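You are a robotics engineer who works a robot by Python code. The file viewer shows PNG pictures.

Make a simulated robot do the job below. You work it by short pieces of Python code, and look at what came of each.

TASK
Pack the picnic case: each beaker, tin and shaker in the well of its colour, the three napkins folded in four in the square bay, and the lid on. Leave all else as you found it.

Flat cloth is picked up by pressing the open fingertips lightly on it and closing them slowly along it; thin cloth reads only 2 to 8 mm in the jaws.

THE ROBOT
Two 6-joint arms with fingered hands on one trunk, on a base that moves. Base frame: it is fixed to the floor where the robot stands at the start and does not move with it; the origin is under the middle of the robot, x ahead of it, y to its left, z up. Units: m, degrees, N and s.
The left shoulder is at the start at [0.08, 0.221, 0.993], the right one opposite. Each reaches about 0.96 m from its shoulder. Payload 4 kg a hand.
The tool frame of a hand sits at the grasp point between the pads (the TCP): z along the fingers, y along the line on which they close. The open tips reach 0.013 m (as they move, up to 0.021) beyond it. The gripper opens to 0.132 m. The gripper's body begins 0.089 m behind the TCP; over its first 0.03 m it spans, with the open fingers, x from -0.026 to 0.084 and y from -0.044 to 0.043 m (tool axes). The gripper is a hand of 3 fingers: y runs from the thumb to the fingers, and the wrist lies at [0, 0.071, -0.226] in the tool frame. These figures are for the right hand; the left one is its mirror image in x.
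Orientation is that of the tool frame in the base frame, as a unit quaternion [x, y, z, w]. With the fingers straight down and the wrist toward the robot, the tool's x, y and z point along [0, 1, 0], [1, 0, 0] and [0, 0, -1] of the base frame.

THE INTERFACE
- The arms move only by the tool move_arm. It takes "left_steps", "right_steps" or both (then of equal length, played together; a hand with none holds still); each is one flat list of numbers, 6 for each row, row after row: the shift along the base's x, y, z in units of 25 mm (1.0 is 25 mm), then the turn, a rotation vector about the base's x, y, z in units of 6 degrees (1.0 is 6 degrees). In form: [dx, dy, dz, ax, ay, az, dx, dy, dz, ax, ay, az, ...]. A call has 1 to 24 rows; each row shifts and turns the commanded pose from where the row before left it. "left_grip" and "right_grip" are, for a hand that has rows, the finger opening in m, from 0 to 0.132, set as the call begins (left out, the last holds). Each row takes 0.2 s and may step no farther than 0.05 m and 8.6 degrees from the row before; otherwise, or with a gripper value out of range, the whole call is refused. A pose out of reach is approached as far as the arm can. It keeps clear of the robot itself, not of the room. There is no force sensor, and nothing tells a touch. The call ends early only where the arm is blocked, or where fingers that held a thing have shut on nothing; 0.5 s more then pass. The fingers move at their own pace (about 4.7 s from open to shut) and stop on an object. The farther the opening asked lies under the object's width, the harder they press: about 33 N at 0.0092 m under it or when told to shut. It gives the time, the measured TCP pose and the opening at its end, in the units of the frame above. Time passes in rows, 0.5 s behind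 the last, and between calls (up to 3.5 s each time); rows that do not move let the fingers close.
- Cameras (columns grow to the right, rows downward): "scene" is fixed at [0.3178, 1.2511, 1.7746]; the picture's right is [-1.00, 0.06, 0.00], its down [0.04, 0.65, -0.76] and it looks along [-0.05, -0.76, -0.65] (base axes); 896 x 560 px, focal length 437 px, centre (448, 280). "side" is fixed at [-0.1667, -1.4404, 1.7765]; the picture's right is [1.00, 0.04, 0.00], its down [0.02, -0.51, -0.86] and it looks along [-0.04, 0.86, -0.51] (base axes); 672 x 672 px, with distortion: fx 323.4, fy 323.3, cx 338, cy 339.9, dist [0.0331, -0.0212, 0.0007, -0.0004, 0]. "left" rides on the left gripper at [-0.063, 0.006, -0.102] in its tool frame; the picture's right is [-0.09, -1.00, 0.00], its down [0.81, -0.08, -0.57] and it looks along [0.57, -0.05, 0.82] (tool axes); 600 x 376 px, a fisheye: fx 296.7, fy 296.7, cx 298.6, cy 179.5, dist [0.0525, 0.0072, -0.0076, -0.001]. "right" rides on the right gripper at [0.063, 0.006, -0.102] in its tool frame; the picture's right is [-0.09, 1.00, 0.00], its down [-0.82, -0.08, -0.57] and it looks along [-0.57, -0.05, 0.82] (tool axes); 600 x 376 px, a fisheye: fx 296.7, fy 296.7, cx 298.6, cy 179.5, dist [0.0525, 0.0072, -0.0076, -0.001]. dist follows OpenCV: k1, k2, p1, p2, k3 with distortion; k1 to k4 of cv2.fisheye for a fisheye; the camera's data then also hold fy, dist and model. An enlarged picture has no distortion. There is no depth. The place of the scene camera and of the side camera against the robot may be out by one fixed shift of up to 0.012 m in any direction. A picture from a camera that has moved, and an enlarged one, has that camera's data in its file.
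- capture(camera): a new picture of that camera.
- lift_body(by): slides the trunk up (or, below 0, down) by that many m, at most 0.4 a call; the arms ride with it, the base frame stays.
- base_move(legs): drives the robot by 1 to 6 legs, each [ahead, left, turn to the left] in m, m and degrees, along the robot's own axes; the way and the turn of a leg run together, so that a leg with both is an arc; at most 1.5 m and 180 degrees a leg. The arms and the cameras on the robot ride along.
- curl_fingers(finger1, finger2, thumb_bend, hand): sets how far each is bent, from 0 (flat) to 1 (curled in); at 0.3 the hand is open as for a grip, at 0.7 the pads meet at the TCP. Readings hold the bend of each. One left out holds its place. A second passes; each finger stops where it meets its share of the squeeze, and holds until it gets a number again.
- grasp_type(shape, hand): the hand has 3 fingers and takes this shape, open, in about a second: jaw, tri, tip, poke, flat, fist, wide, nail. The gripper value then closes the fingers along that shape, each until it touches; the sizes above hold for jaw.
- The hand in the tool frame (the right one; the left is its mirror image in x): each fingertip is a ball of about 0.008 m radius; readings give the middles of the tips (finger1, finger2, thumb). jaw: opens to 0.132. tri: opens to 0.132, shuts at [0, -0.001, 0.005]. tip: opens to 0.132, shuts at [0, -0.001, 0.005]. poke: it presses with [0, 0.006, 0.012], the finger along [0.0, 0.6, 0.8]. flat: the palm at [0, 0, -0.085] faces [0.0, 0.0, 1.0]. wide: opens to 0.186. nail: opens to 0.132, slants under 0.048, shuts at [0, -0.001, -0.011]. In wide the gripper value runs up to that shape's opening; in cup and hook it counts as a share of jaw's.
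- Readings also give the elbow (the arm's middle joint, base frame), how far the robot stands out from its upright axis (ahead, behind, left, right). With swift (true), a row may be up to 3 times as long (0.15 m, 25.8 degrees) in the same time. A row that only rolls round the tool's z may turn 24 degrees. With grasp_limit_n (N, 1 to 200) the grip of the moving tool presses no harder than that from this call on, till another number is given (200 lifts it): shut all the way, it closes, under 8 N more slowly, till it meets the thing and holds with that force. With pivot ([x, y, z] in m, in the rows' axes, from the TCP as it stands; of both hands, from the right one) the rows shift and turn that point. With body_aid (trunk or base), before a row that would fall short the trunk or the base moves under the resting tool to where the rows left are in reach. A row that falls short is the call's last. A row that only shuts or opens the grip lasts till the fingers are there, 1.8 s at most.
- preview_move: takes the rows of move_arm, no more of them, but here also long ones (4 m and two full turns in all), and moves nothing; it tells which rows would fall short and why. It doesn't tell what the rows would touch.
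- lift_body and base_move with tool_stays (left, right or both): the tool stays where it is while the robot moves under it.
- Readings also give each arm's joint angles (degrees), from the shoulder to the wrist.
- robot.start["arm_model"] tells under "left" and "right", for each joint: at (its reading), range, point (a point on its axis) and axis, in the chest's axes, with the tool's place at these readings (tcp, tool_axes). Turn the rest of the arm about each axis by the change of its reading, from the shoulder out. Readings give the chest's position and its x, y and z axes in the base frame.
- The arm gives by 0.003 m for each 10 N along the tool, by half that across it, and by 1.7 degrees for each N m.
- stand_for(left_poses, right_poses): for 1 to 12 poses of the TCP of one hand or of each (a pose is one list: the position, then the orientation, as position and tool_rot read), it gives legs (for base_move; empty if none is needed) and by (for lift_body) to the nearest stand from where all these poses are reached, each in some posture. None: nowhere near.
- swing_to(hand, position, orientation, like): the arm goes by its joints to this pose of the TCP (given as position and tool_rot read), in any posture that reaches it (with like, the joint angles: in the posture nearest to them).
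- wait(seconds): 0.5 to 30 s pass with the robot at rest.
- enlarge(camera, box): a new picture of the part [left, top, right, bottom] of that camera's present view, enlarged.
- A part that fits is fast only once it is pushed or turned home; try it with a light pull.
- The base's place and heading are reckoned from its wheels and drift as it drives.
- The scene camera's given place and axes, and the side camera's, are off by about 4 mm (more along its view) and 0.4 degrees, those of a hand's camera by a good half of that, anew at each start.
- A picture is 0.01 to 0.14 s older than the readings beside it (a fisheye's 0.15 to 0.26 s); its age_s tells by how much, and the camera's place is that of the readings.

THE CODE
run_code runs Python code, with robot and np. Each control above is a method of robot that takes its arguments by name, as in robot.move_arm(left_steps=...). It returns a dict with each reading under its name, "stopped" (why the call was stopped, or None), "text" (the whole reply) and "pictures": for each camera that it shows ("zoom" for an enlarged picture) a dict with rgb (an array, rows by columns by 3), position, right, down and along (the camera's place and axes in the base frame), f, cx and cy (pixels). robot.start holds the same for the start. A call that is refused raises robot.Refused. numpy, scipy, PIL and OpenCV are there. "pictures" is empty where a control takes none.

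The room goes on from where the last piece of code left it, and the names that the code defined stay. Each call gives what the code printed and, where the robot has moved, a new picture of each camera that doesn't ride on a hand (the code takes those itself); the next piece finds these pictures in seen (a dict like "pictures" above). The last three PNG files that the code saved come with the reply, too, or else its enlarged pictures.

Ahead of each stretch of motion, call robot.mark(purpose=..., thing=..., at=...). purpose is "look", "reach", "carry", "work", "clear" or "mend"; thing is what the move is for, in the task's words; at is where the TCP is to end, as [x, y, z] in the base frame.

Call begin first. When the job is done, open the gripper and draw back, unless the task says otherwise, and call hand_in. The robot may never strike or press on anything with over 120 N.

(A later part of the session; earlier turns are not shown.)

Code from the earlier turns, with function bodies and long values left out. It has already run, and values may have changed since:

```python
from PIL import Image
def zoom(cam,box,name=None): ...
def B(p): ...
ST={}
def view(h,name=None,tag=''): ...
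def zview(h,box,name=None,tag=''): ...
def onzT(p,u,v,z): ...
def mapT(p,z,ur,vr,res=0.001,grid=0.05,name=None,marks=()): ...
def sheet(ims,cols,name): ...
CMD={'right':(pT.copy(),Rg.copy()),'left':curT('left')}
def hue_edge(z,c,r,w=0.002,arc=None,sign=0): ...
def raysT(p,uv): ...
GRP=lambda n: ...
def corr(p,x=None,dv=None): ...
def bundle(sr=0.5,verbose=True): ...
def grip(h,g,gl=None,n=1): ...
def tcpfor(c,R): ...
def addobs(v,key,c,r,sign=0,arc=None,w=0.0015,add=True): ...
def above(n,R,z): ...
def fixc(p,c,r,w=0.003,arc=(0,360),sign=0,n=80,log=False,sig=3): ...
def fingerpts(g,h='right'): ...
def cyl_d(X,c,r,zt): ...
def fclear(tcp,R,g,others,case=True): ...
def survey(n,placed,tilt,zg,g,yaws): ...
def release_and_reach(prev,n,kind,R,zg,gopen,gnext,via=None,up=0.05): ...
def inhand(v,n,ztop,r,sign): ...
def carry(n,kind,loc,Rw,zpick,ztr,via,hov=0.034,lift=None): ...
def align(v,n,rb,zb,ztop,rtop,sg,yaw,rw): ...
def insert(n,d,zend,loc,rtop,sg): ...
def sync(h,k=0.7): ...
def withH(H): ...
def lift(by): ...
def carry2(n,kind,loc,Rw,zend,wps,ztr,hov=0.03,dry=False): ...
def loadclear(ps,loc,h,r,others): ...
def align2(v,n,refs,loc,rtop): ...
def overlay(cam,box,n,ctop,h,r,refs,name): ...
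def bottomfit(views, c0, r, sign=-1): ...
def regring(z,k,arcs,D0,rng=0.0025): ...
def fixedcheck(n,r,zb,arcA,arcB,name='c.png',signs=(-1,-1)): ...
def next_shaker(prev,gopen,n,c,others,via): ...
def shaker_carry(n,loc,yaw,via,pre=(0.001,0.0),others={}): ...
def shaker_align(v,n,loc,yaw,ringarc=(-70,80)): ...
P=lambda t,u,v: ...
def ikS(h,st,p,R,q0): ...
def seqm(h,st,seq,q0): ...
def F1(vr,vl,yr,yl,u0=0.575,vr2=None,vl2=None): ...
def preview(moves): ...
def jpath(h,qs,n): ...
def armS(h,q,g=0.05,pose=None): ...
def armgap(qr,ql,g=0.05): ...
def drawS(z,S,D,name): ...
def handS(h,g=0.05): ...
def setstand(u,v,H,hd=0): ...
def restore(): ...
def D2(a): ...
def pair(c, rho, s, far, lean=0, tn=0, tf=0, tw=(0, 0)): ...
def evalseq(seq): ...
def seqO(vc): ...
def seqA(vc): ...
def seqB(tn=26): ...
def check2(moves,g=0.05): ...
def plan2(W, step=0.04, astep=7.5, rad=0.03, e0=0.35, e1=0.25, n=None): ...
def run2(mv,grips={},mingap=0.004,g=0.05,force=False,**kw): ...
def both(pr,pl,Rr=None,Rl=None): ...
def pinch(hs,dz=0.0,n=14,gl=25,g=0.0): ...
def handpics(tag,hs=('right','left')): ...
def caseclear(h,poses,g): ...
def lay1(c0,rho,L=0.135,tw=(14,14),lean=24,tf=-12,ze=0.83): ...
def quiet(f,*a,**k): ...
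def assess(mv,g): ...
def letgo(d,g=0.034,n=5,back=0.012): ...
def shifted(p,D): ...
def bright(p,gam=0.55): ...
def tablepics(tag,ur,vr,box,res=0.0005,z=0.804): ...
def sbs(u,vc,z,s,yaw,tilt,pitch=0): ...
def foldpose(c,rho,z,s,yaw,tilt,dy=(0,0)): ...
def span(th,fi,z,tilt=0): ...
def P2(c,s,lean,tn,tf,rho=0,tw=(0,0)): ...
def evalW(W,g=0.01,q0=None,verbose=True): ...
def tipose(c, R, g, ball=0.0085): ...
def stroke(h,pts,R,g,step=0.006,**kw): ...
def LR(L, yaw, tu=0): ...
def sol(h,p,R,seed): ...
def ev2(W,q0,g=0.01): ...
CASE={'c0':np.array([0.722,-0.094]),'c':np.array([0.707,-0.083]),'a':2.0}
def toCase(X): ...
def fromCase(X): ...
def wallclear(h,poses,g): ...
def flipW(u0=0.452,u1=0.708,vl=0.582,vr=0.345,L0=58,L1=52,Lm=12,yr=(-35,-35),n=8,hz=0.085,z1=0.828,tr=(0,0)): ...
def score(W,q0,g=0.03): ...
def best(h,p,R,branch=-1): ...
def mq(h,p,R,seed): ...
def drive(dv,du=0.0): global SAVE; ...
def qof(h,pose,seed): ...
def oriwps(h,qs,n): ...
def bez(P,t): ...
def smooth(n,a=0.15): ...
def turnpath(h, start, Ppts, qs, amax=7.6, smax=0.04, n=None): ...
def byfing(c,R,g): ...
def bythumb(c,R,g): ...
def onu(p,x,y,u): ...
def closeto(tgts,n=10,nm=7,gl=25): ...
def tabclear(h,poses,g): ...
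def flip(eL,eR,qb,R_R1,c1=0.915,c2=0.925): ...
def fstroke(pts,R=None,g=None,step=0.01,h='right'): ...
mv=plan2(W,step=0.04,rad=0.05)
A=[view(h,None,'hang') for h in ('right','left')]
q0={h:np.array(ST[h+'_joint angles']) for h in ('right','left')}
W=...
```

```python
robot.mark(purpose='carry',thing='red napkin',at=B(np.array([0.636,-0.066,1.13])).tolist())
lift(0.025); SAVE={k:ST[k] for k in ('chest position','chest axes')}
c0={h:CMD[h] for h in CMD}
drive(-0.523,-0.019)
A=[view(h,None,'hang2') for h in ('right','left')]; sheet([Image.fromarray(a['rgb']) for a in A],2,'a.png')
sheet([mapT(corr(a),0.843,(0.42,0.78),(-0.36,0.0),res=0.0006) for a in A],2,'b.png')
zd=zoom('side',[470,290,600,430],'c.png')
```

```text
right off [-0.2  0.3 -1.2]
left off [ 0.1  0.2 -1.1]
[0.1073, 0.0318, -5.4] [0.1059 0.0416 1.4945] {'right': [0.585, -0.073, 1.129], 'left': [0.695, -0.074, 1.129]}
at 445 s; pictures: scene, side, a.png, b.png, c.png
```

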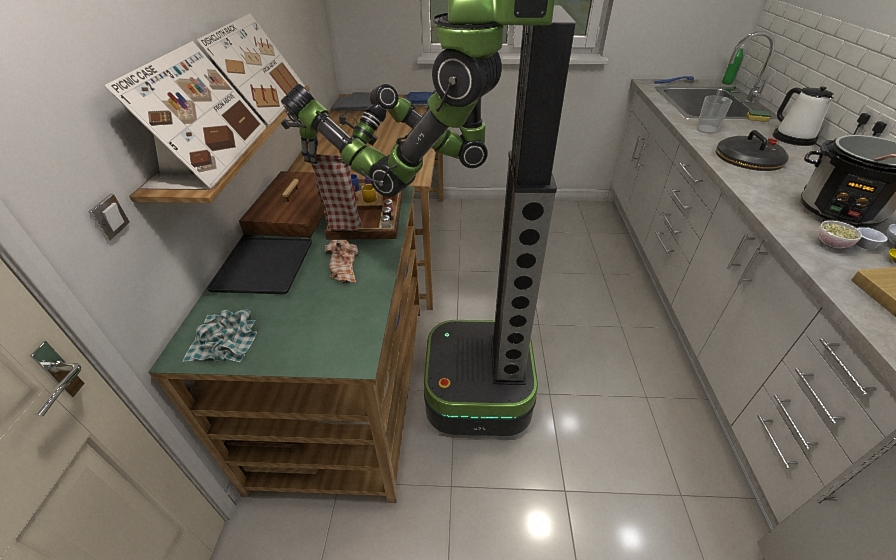

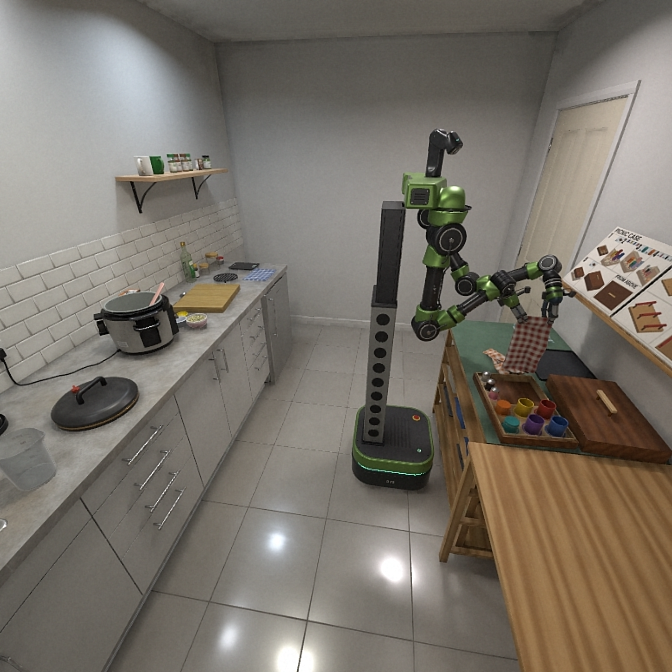

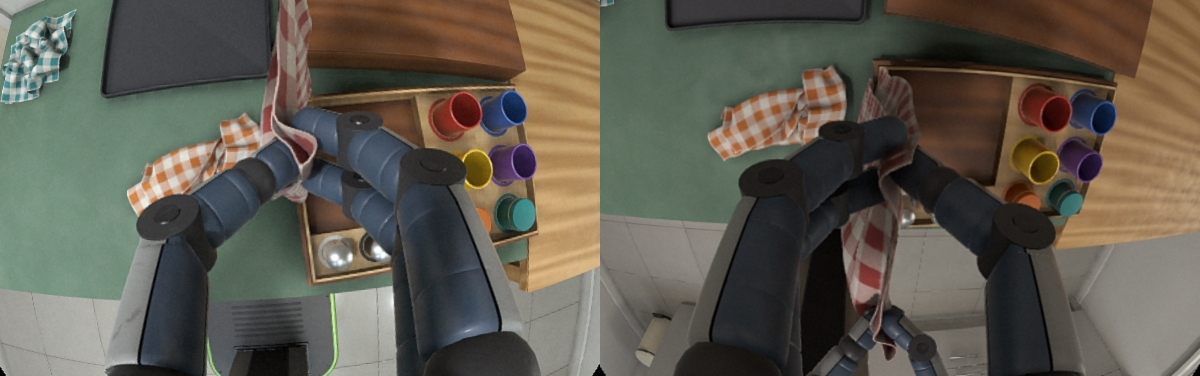

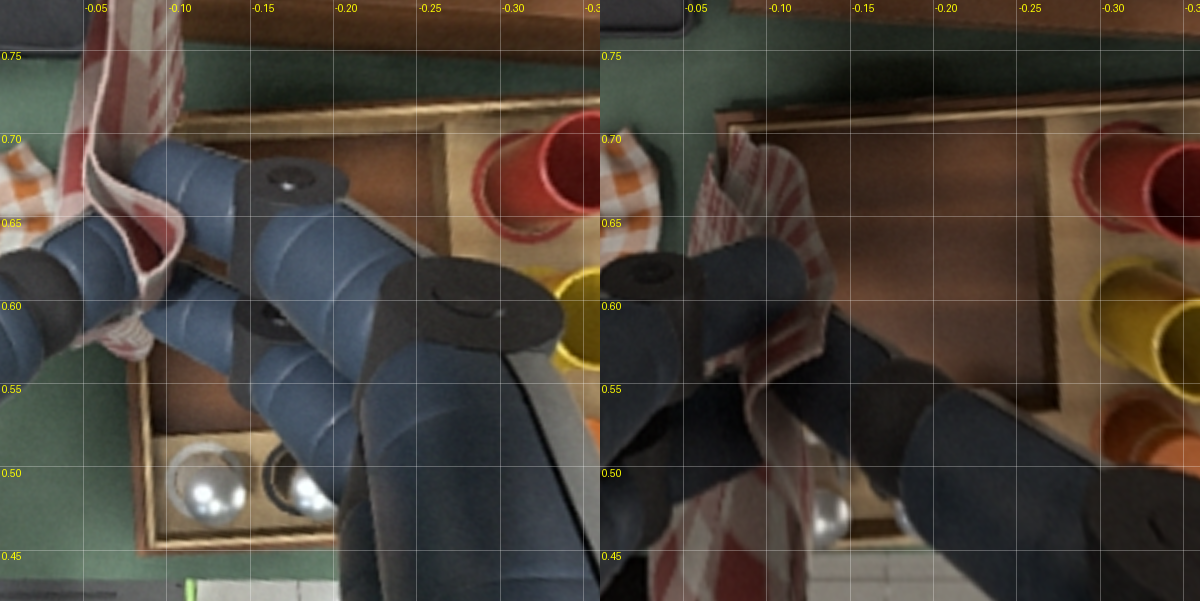

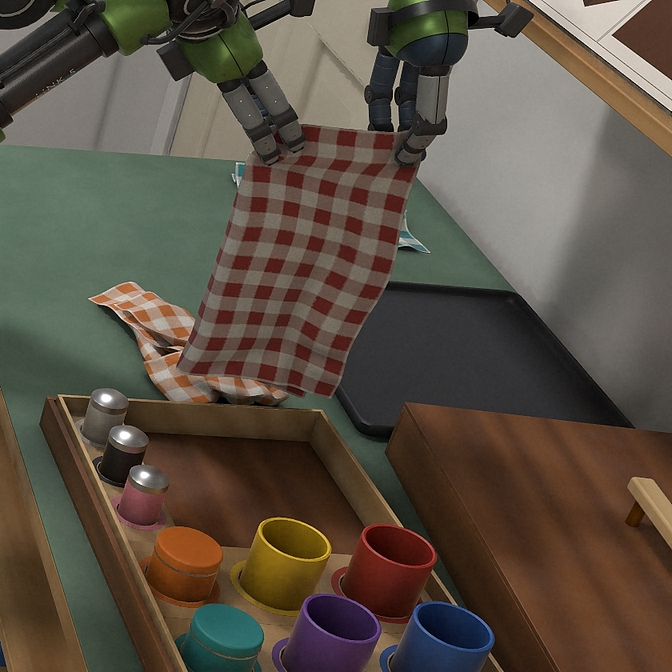

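```python
CASE['c']=np.array([0.7065,-0.077]); CASE['a']=2.7
def bayP(v,z,lean,tn=38,tf=-8,s=0.109,du=0.0): return P2([0.613+du+(-0.184-v)*0.047,v,z],s,lean,tn,tf,rho=2.7)
W=[bayP(-0.052,1.118,5,du=0.012),bayP(-0.058,1.082,5),bayP(-0.11,1.058,5),bayP(-0.178,1.040,5)]
mv=plan2(W,step=0.022,rad=0.02)
robot.mark(purpose='carry',thing='red napkin',at=B(bayP(-0.14,0.855,25)['left'][0]).tolist())
run2(mv,{},g=0.004)
def baypics(tag):
    A=[view(h,None,tag) for h in ('right','left')]; sheet([Image.fromarray(a['rgb']) for a in A],2,'a.png')
    zs=zoom('scene',[300,170,412,240],'b.png'); zd=zoom('side',[480,325,580,425],'c.png'); return A,zs,zd
A,zs,zd=baypics('lay1')
```

```text
right 11 rows err 0.0000 marg 7 shelf/table/wall [0.258 0.287 0.444] q [ 16. -19. 131.  45. -90.  66.] maxdq 5
left 11 rows err 0.0001 marg 24 shelf/table/wall [0.086 0.297 0.27 ] q [-38.  32.  74.  30. -71. 127.] maxdq 4
arm gap 0.031 at row 10 (np.int64(55), np.int64(63))
right 11 rows err 0.0000 marg 7 shelf/table/wall [0.258 0.287 0.444] q [ 16. -19. 131.  45. -90.  66.] maxdq 5
left 11 rows err 0.0001 marg 24 shelf/table/wall [0.086 0.297 0.27 ] q [-38.  32.  74.  30. -71. 127.] maxdq 4
  right at [ 0.5586 -0.1789  1.0401] off [0.3 1.7 0.1] 0.2 deg gap 0.0 H 1.4945
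  left at [ 0.6668 -0.1738  1.0401] off [-0.3  1.7  0.1] 0.4 deg gap 0.0 H 1.4945
at 449 s; pictures: scene, side, a.png, b.png, c.png
```

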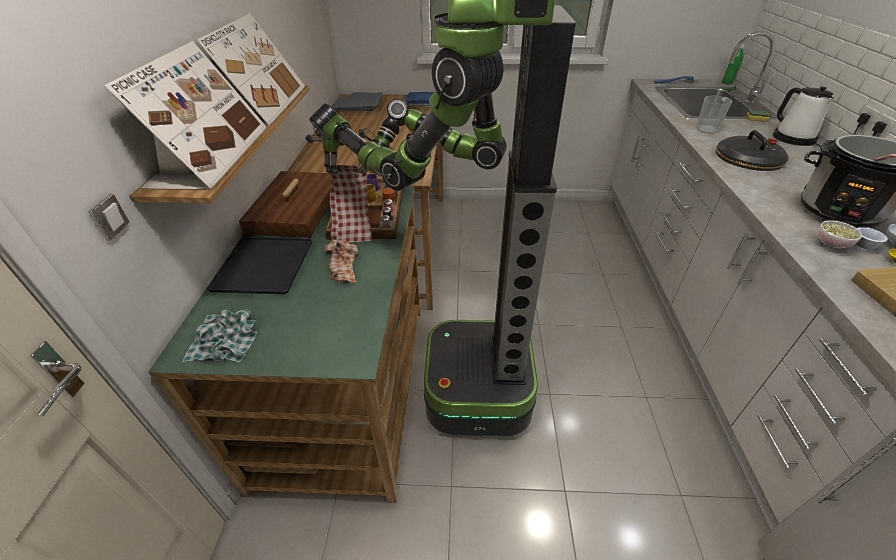

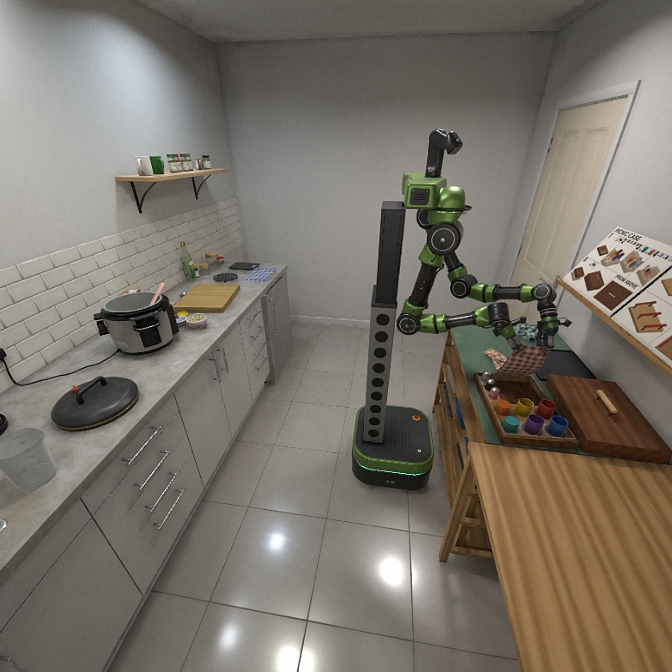

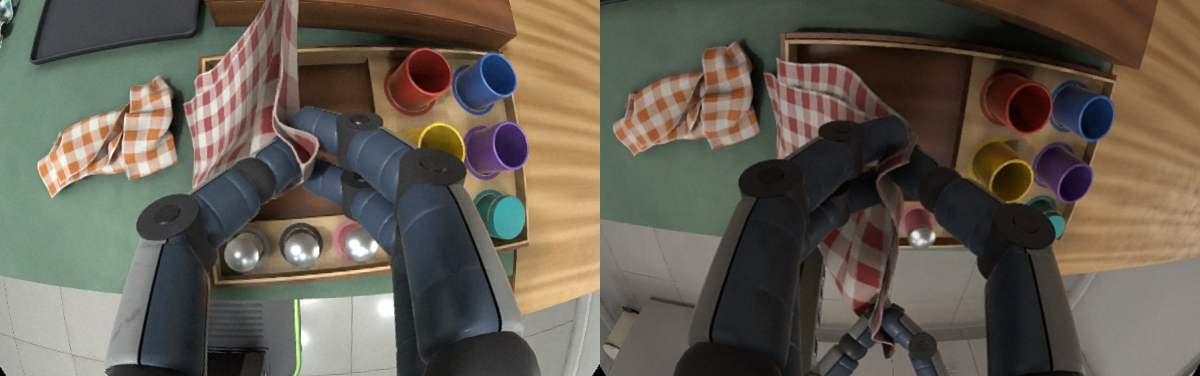

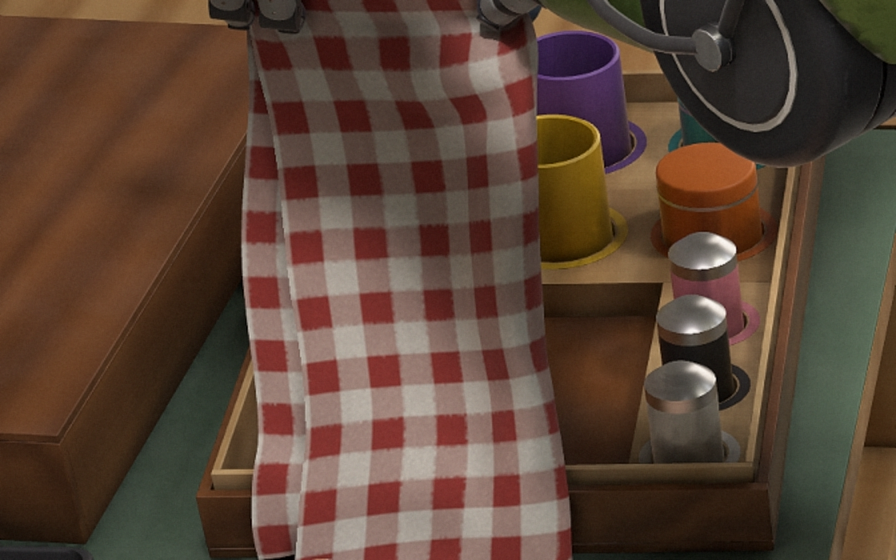

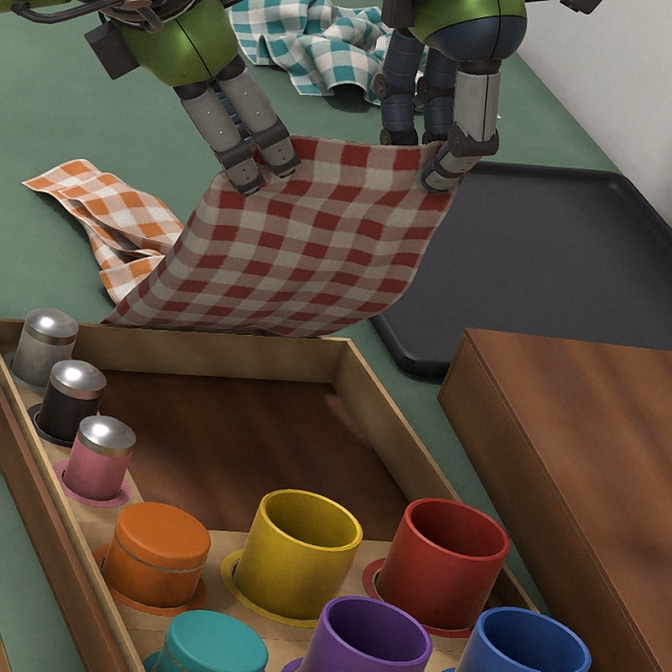

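```python
lift(-0.035); SAVE={k:ST[k] for k in ('chest position','chest axes')}
mv=plan2([bayP(-0.215,0.988,6),bayP(-0.25,0.968,8)],step=0.02,rad=0.02)
run2(mv,{},g=0.004)
A,zs,zd=baypics('lay2')
```

```text
right off [0.1 1.5 0.7]
left off [-0.8  1.6  0.6]
right 7 rows err 0.0001 marg 16 shelf/table/wall [0.279 0.215 0.462] q [ 28. -16. 123.  46. -95.  52.] maxdq 3
left 7 rows err 0.0000 marg 45 shelf/table/wall [0.114 0.238 0.289] q [-43.  40.  54.  33. -56. 123.] maxdq 4
arm gap 0.031 at row 3 (np.int64(55), np.int64(63))
right 7 rows err 0.0001 marg 16 shelf/table/wall [0.279 0.215 0.462] q [ 28. -16. 123.  46. -95.  52.] maxdq 3
left 7 rows err 0.0000 marg 45 shelf/table/wall [0.114 0.238 0.289] q [-43.  40.  54.  33. -56. 123.] maxdq 4
  right at [ 0.5621 -0.2509  0.9678] off [ 0.4  1.6 -0.2] 0.2 deg gap 0.0 H 1.4599
  left at [ 0.6704 -0.2454  0.9679] off [-0.1  2.1 -0.1] 0.2 deg gap 0.0 H 1.4599
at 453 s; pictures: scene, side, a.png, b.png, c.png
```

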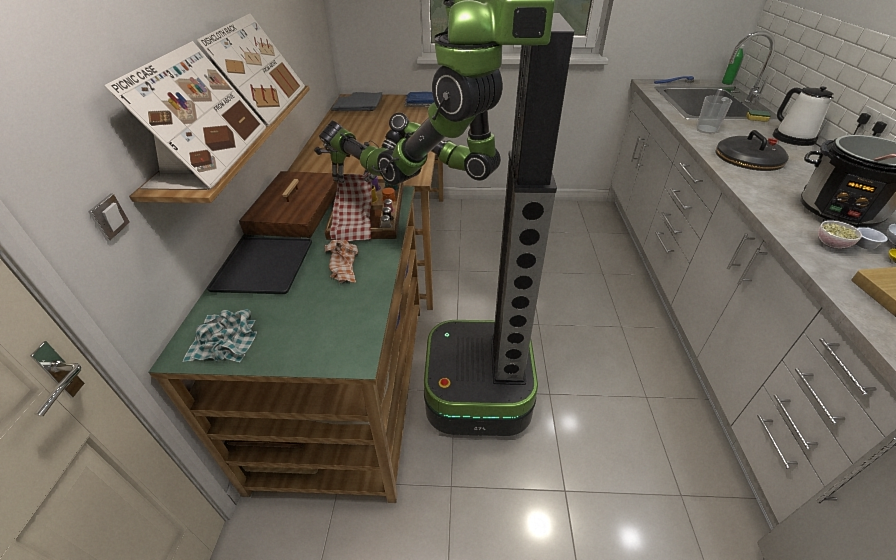

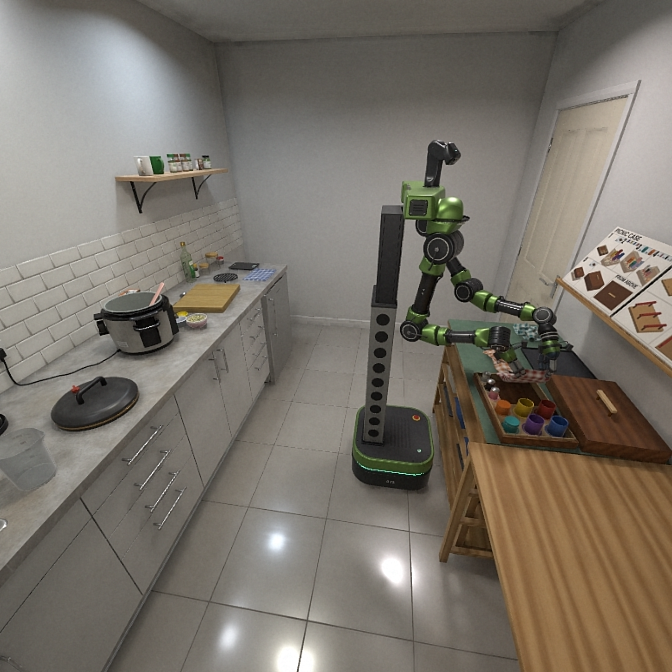

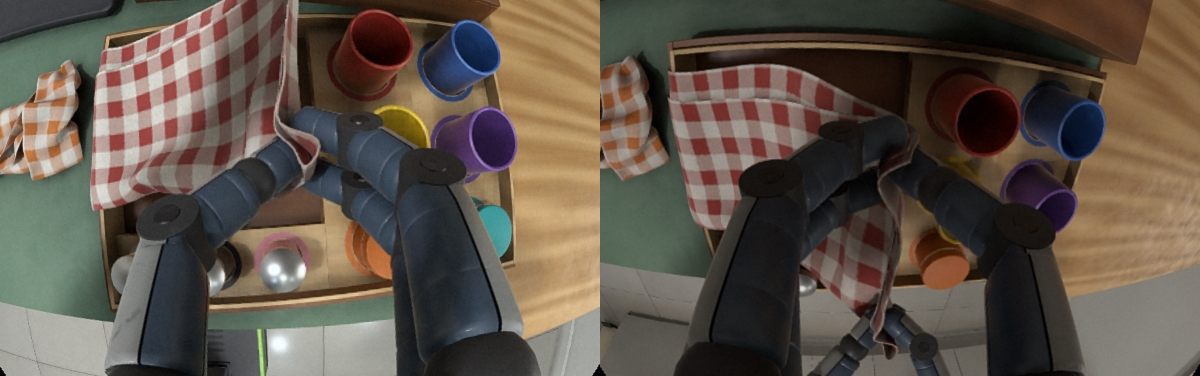

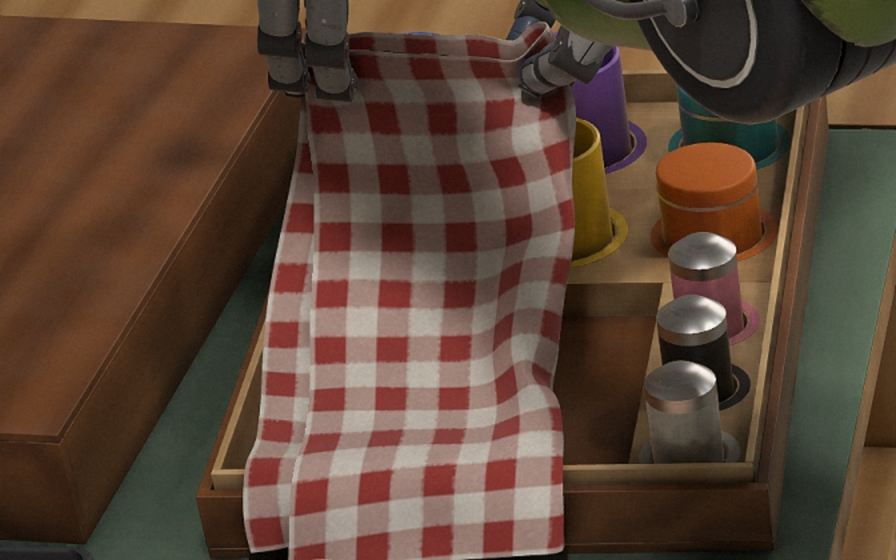

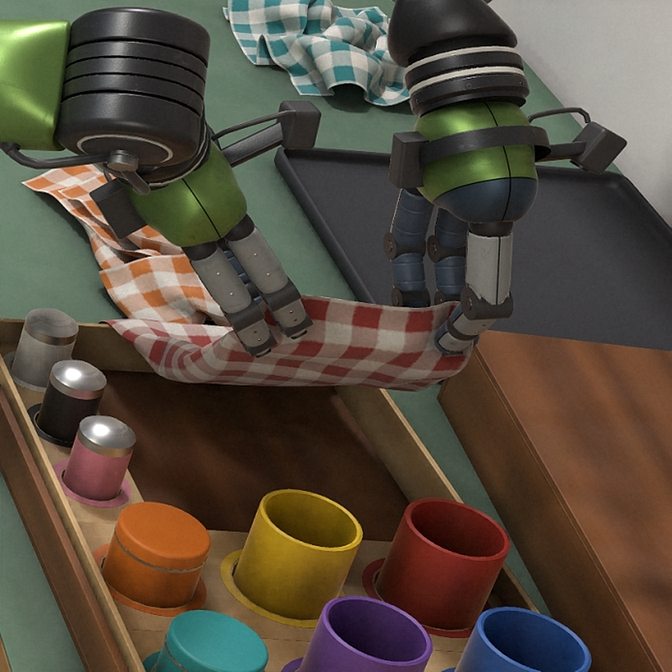

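```python
mv=plan2([bayP(-0.283,0.962,8)],step=0.012)
run2(mv,{},g=0.004)
A,zs,zd=baypics('lay3')
```

```text
right 5 rows err 0.0001 marg 17 shelf/table/wall [0.283 0.209 0.46 ] q [ 34. -13. 120.  47. -98.  48.] maxdq 2
left 5 rows err 0.0001 marg 40 shelf/table/wall [0.129 0.232 0.288] q [-45.  46.  42.  34. -50. 121.] maxdq 3
arm gap 0.031 at row 4 (np.int64(55), np.int64(63))
right 5 rows err 0.0001 marg 17 shelf/table/wall [0.283 0.209 0.46 ] q [ 34. -13. 120.  47. -98.  48.] maxdq 2
left 5 rows err 0.0001 marg 40 shelf/table/wall [0.129 0.232 0.288] q [-45.  46.  42.  34. -50. 121.] maxdq 3
  right at [ 0.5634 -0.2837  0.9616] off [ 0.2  1.9 -0.4] 0.2 deg gap 0.0 H 1.4599
  left at [ 0.6717 -0.2789  0.9617] off [-0.4  1.5 -0.3] 0.2 deg gap 0.0 H 1.4599
at 454 s; pictures: scene, side, a.png, b.png, c.png
```

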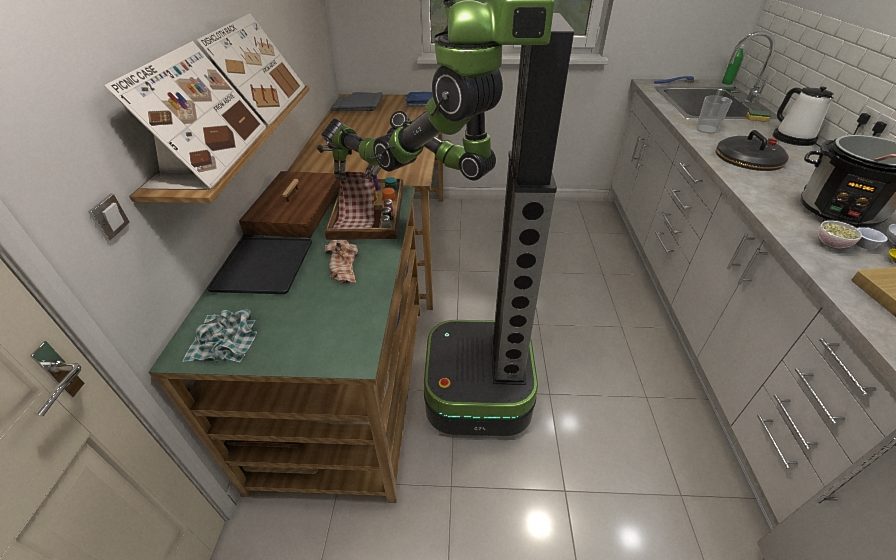

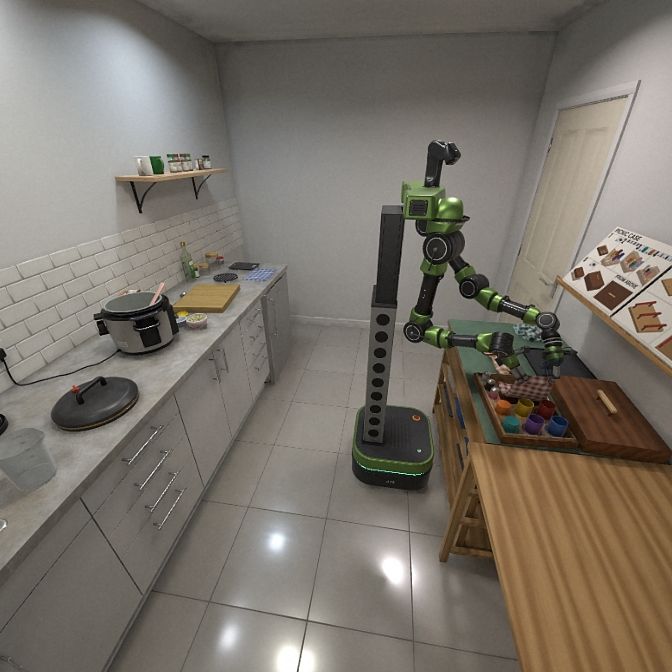

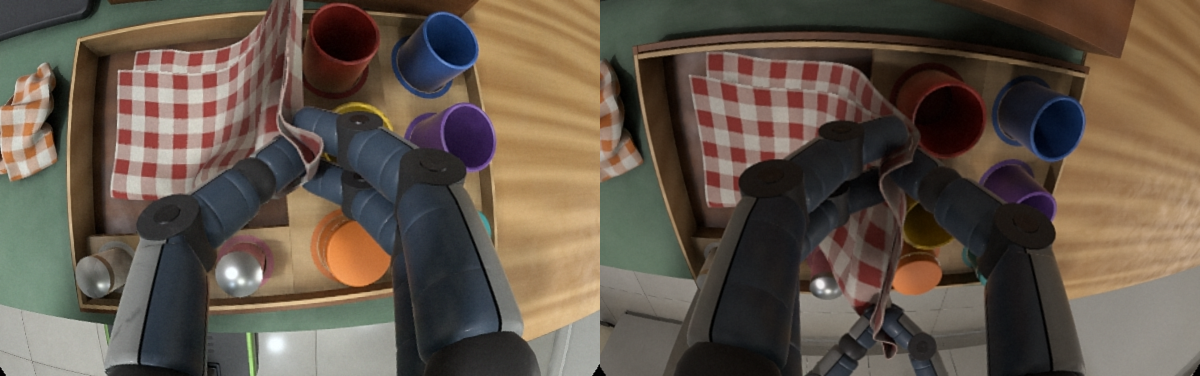

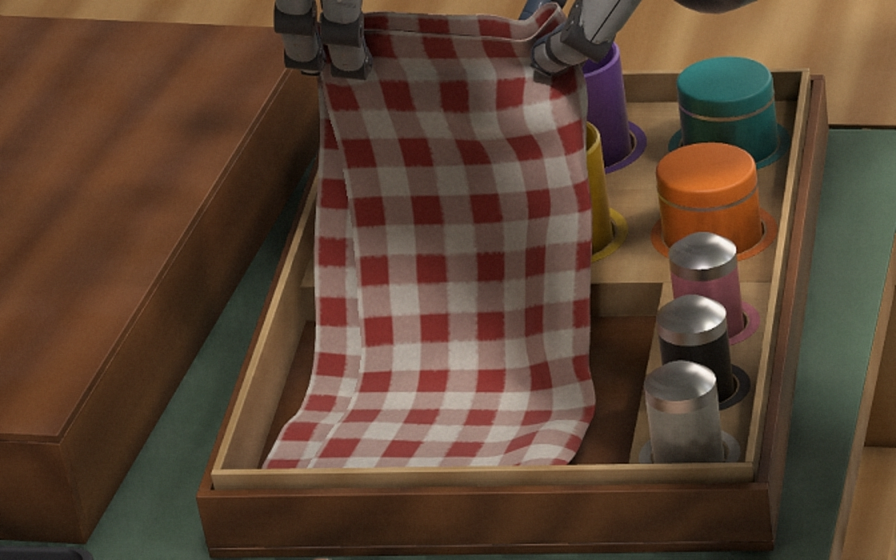

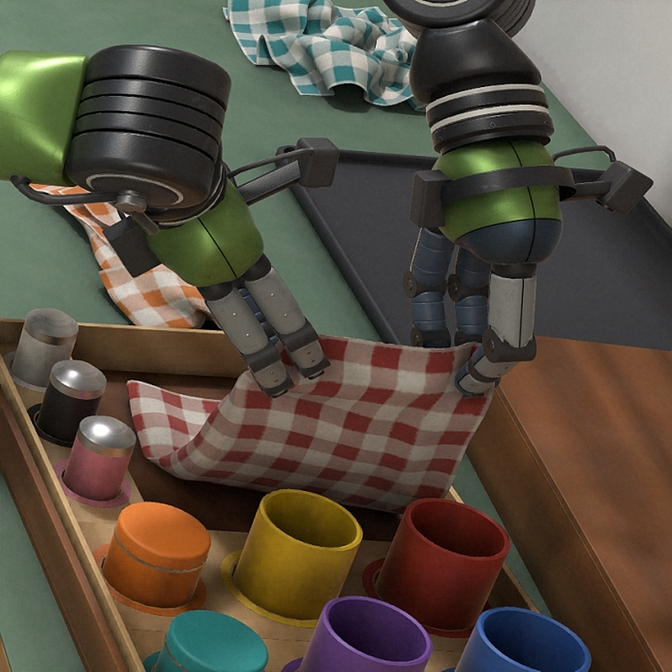

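```python
sheet([mapT(corr(a),0.807,(0.48,0.74),(-0.32,-0.06),res=0.00044) for a in A],2,'b.png')
for a,pts in ((A[0],[(118,71),(135,52),(111,197)]),(A[1],[(91,77),(106,53),(109,206)])):
    print([onzT(corr(a),*p,0.807).round(4).tolist() for p in pts])
print('rim',[onzT(corr(A[0]),*p,0.843).round(4).tolist() for p in [(79,39),(78,311)]],[onzT(corr(A[1]),*p,0.843).round(4).tolist() for p in [(38,52),(489,74)]])
```

```text
[[0.6833, -0.111, 0.807], [0.7032, -0.1285, 0.807], [0.5533, -0.1116, 0.807]]
[[0.6782, -0.1123, 0.807], [0.6995, -0.1285, 0.807], [0.5424, -0.1138, 0.807]]
rim [[0.7073, -0.0802, 0.843], [0.4484, -0.087, 0.843]] [[0.7058, -0.0816, 0.843], [0.727, -0.4746, 0.843]]
at 454 s; pictures: b.png
```

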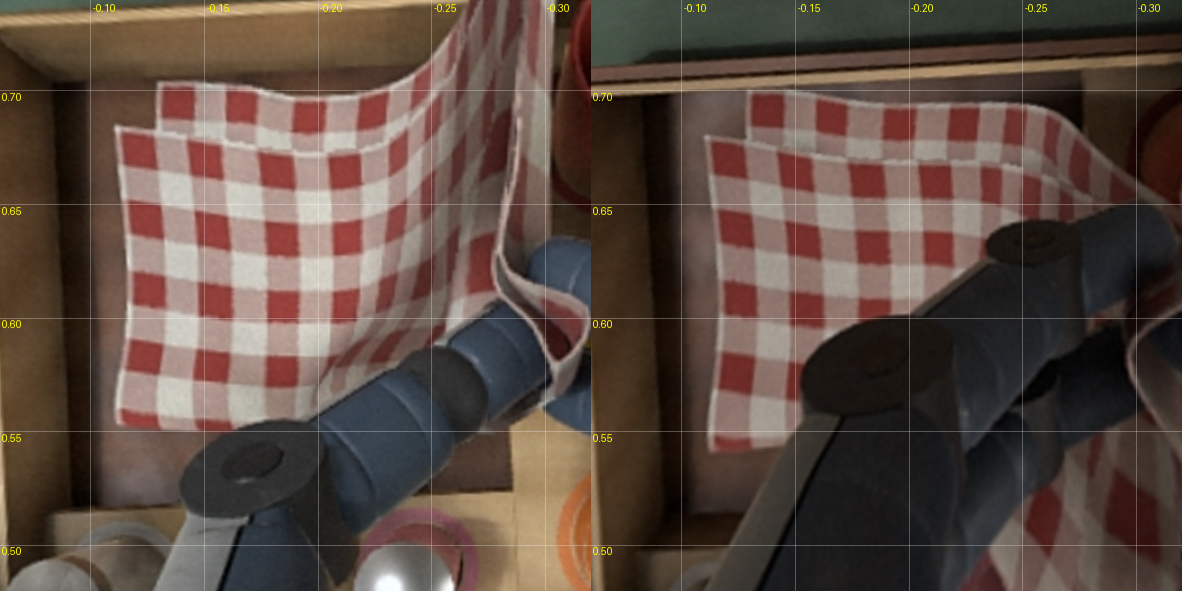

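```python
CASE['c']=np.array([0.7060,-0.0805]); CASE['a']=2.7
def bayQ(u,v,z,lean,tn=38,tf=-8,s=0.109,rho=0.0): return P2([u,v,z],s,lean,tn,tf,rho=rho)
for lean in (10,20,28):
    print(lean,[(v,z,min(wallclear(h,[bayQ(0.62,v,z,lean)[h]],0.016)[0] for h in ('right','left'))) for v in (-0.132,-0.138) for z in (0.85,0.857,0.864)])
W=[bayQ(0.619,-0.268,0.936,10,rho=2),bayQ(0.620,-0.215,0.925,14,rho=1),bayQ(0.620,-0.170,0.898,18),bayQ(0.620,-0.142,0.866,20)]
mv=plan2(W,step=0.022,rad=0.025)
print([wallclear(h,mv[h],0.004) for h in mv])
run2(mv,{},g=0.004)
A,zs,zd=baypics('lay4')
```

```text
10 [(-0.132, 0.85, 0.0021), (-0.132, 0.857, 0.0044), (-0.132, 0.864, 0.0091), (-0.138, 0.85, 0.0024), (-0.138, 0.857, 0.0047), (-0.138, 0.864, 0.0093)]
20 [(-0.132, 0.85, -0.0029), (-0.132, 0.857, 0.0033), (-0.132, 0.864, 0.0073), (-0.138, 0.85, 0.0001), (-0.138, 0.857, 0.0036), (-0.138, 0.864, 0.0075)]
28 [(-0.132, 0.85, -0.0074), (-0.132, 0.857, -0.0008), (-0.132, 0.864, 0.0061), (-0.138, 0.85, -0.0038), (-0.138, 0.857, 0.0018), (-0.138, 0.864, 0.0063)]
[(0.0195, 'box3'), (0.0108, 'box1')]
right 11 rows err 0.0000 marg 19 shelf/table/wall [0.285 0.108 0.458] q [ -7. -21. 111.  23. -59.  71.] maxdq 6
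left 11 rows err 0.0001 marg 40 shelf/table/wall [0.136 0.13  0.284] q [-30.  26.  56.  60. -54.  93.] maxdq 5
arm gap 0.031 at row 10 (np.int64(55), np.int64(63))
right 11 rows err 0.0000 marg 19 shelf/table/wall [0.285 0.108 0.458] q [ -7. -21. 111.  23. -59.  71.] maxdq 6
left 11 rows err 0.0001 marg 40 shelf/table/wall [0.136 0.13  0.284] q [-30.  26.  56.  60. -54.  93.] maxdq 5
  right at [ 0.5657 -0.1398  0.8662] off [0.2 2.2 0.2] 0.2 deg gap 0.0 H 1.4599
  left at [ 0.6742 -0.14    0.8665] off [-0.3  2.   0.5] 0.1 deg gap 0.0 H 1.4599
at 457 s; pictures: scene, side, a.png, b.png, c.png
```

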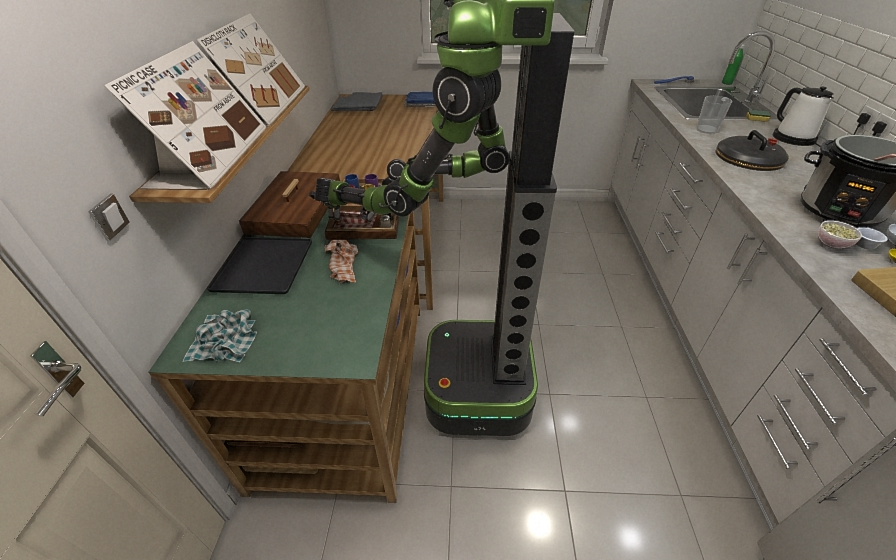

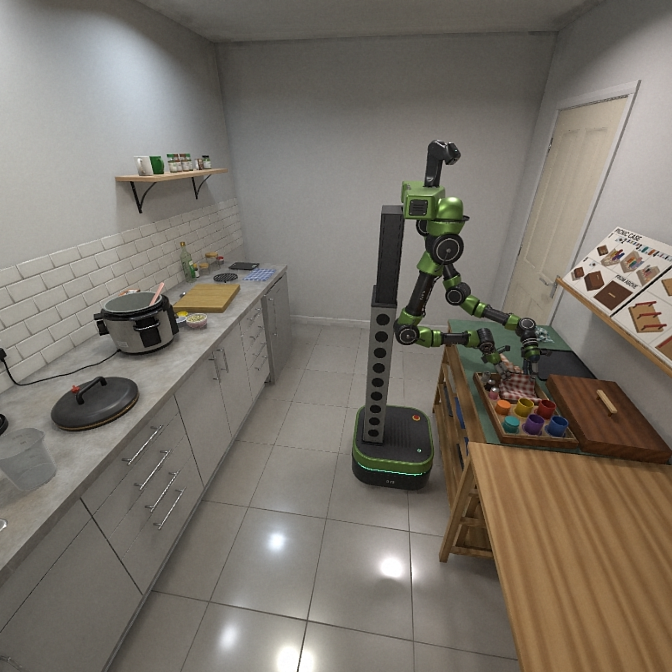

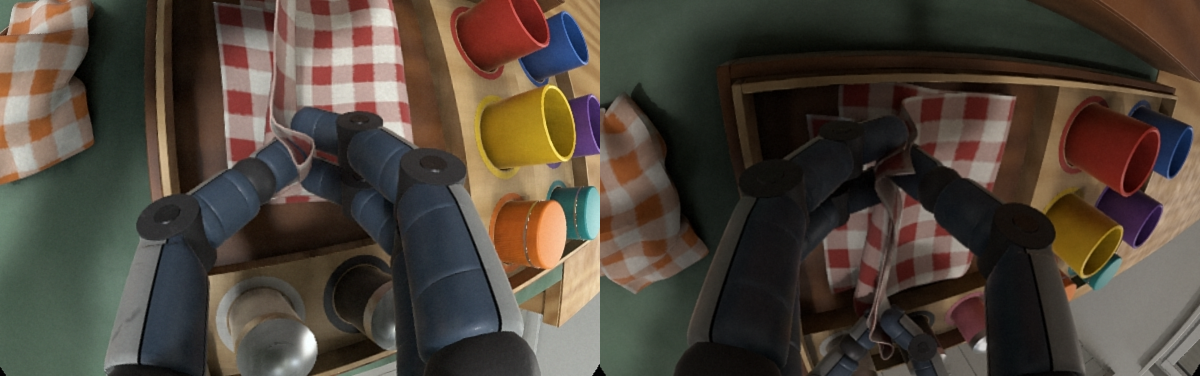

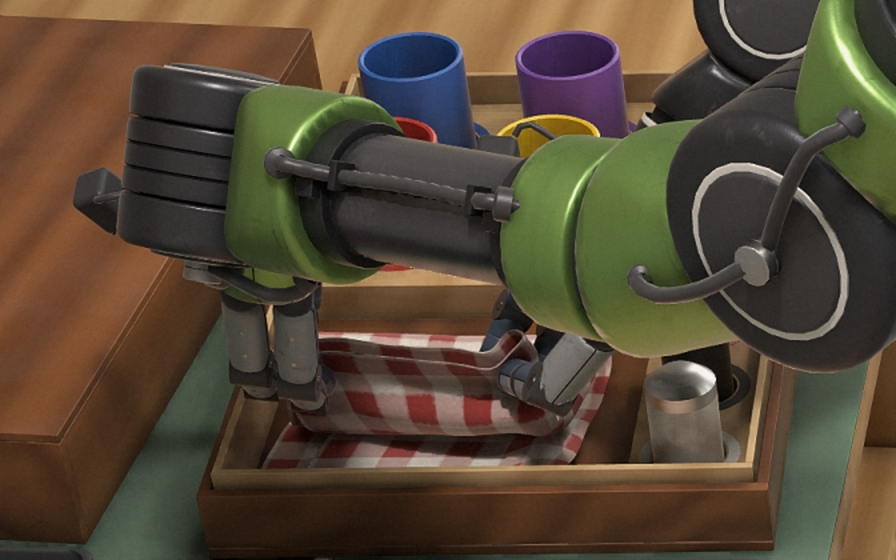

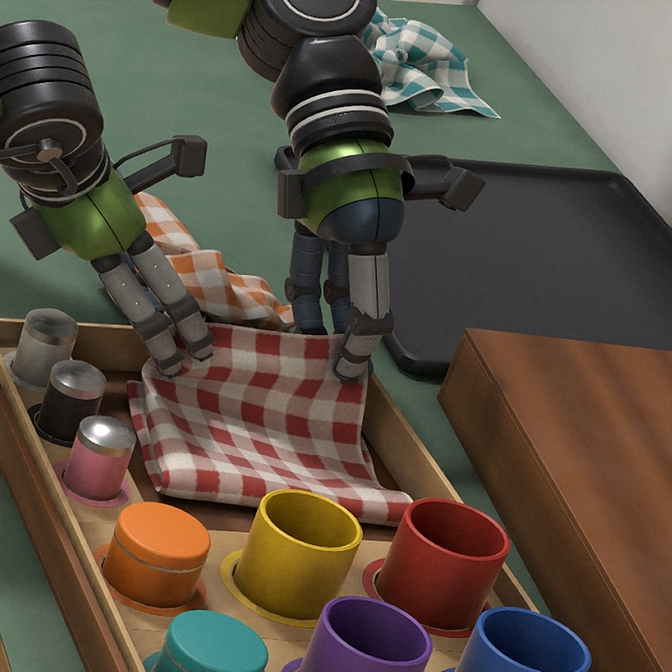

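```python
sheet([mapT(corr(a),0.812,(0.48,0.74),(-0.32,-0.06),res=0.00044) for a in A],2,'b.png')
z1=zview('right',[190,0,450,230],'a.png'); z2=zview('left',[190,60,450,320],'c.png')
for a,pts in ((A[0],[(395,5),(413,140)]),(A[1],[(415,97),(372,270)])):
    print([onzT(corr(a),*p,0.813).round(4).tolist() for p in pts])
```

```text
[[0.6973, -0.2469, 0.813], [0.5855, -0.2415, 0.813]]
[[0.6943, -0.2458, 0.813], [0.5335, -0.2489, 0.813]]
at 457 s; pictures: b.png, a.png, c.png
```

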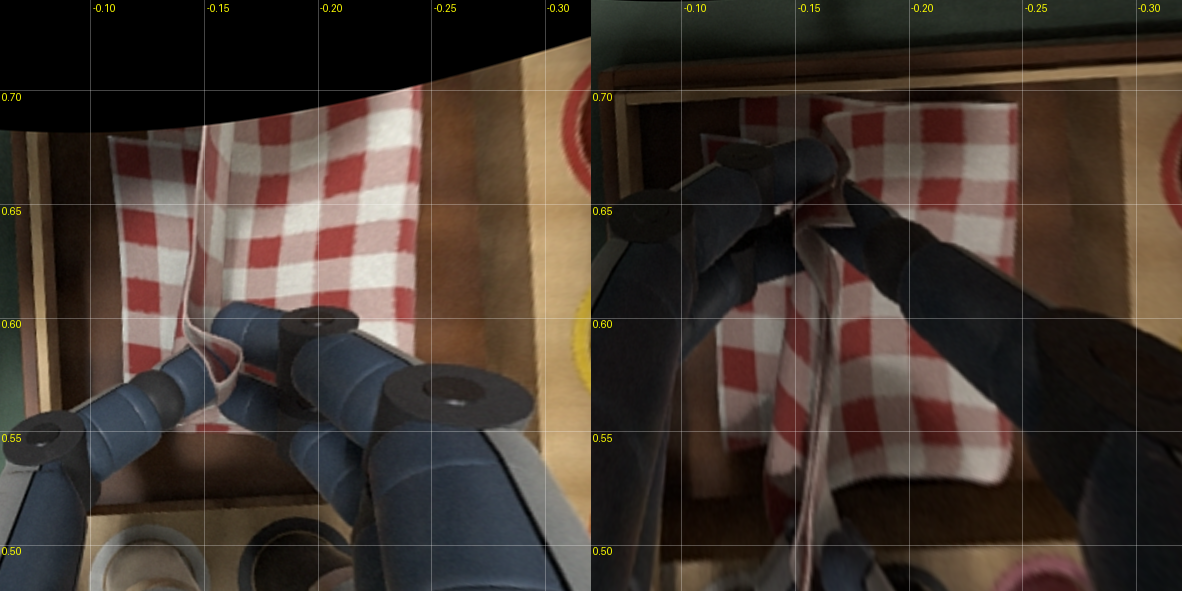

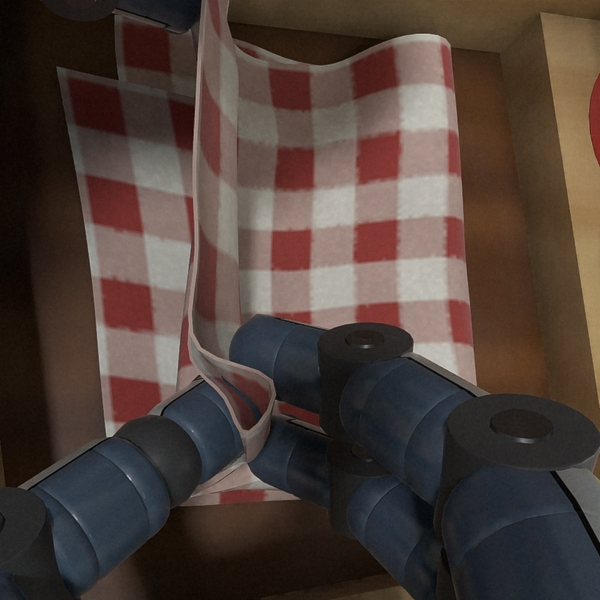

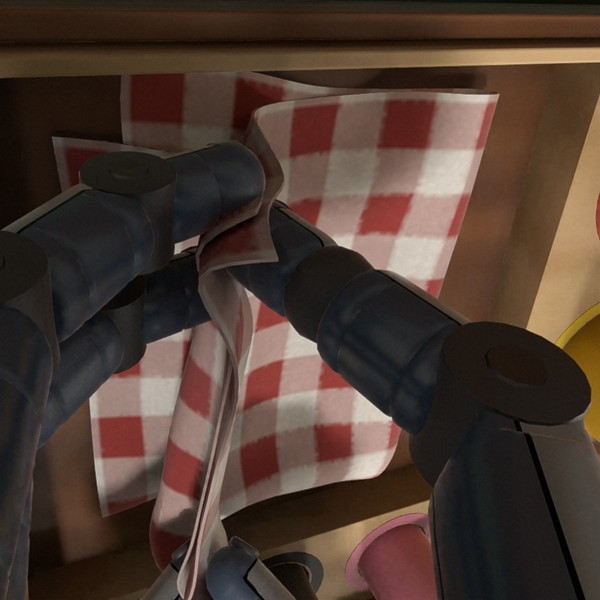

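```python
robot.mark(purpose='work',thing='red napkin',at=B(bayQ(0.62,-0.133,0.857,20)['left'][0]).tolist())
W=[bayQ(0.620,-0.178,0.908,17),bayQ(0.620,-0.228,0.945,13),bayQ(0.620,-0.278,0.950,10),bayQ(0.620,-0.288,0.914,10),bayQ(0.620,-0.245,0.903,13),bayQ(0.620,-0.19,0.887,17),bayQ(0.620,-0.146,0.864,20)]
mv=plan2(W,step=0.025,rad=0.012)
print([wallclear(h,mv[h],0.004) for h in mv])
run2(mv,{},g=0.004)
A,zs,zd=baypics('lay5')
sheet([mapT(corr(a),0.812,(0.48,0.74),(-0.32,-0.06),res=0.00044) for a in A],2,'b.png')
```

```text
[(0.0203, 'box3'), (0.0094, 'box1')]
right 17 rows err 0.0000 marg 23 shelf/table/wall [0.285 0.106 0.458] q [ -6. -21. 110.  24. -59.  69.] maxdq 6
left 17 rows err 0.0001 marg 17 shelf/table/wall [0.138 0.128 0.284] q [-31.  27.  54.  60. -53.  92.] maxdq 17
arm gap 0.031 at row 16 (np.int64(55), np.int64(63))
right 17 rows err 0.0000 marg 23 shelf/table/wall [0.285 0.106 0.458] q [ -6. -21. 110.  24. -59.  69.] maxdq 6
left 17 rows err 0.0001 marg 17 shelf/table/wall [0.138 0.128 0.284] q [-31.  27.  54.  60. -53.  92.] maxdq 17
  right at [ 0.566  -0.1439  0.8641] off [0.5 2.1 0.1] 0.3 deg gap 0.0 H 1.4599
  left at [ 0.6742 -0.1442  0.8641] off [-0.3  1.8  0.1] 0.2 deg gap 0.0 H 1.4599
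at 462 s; pictures: scene, side, a.png, c.png, b.png
```

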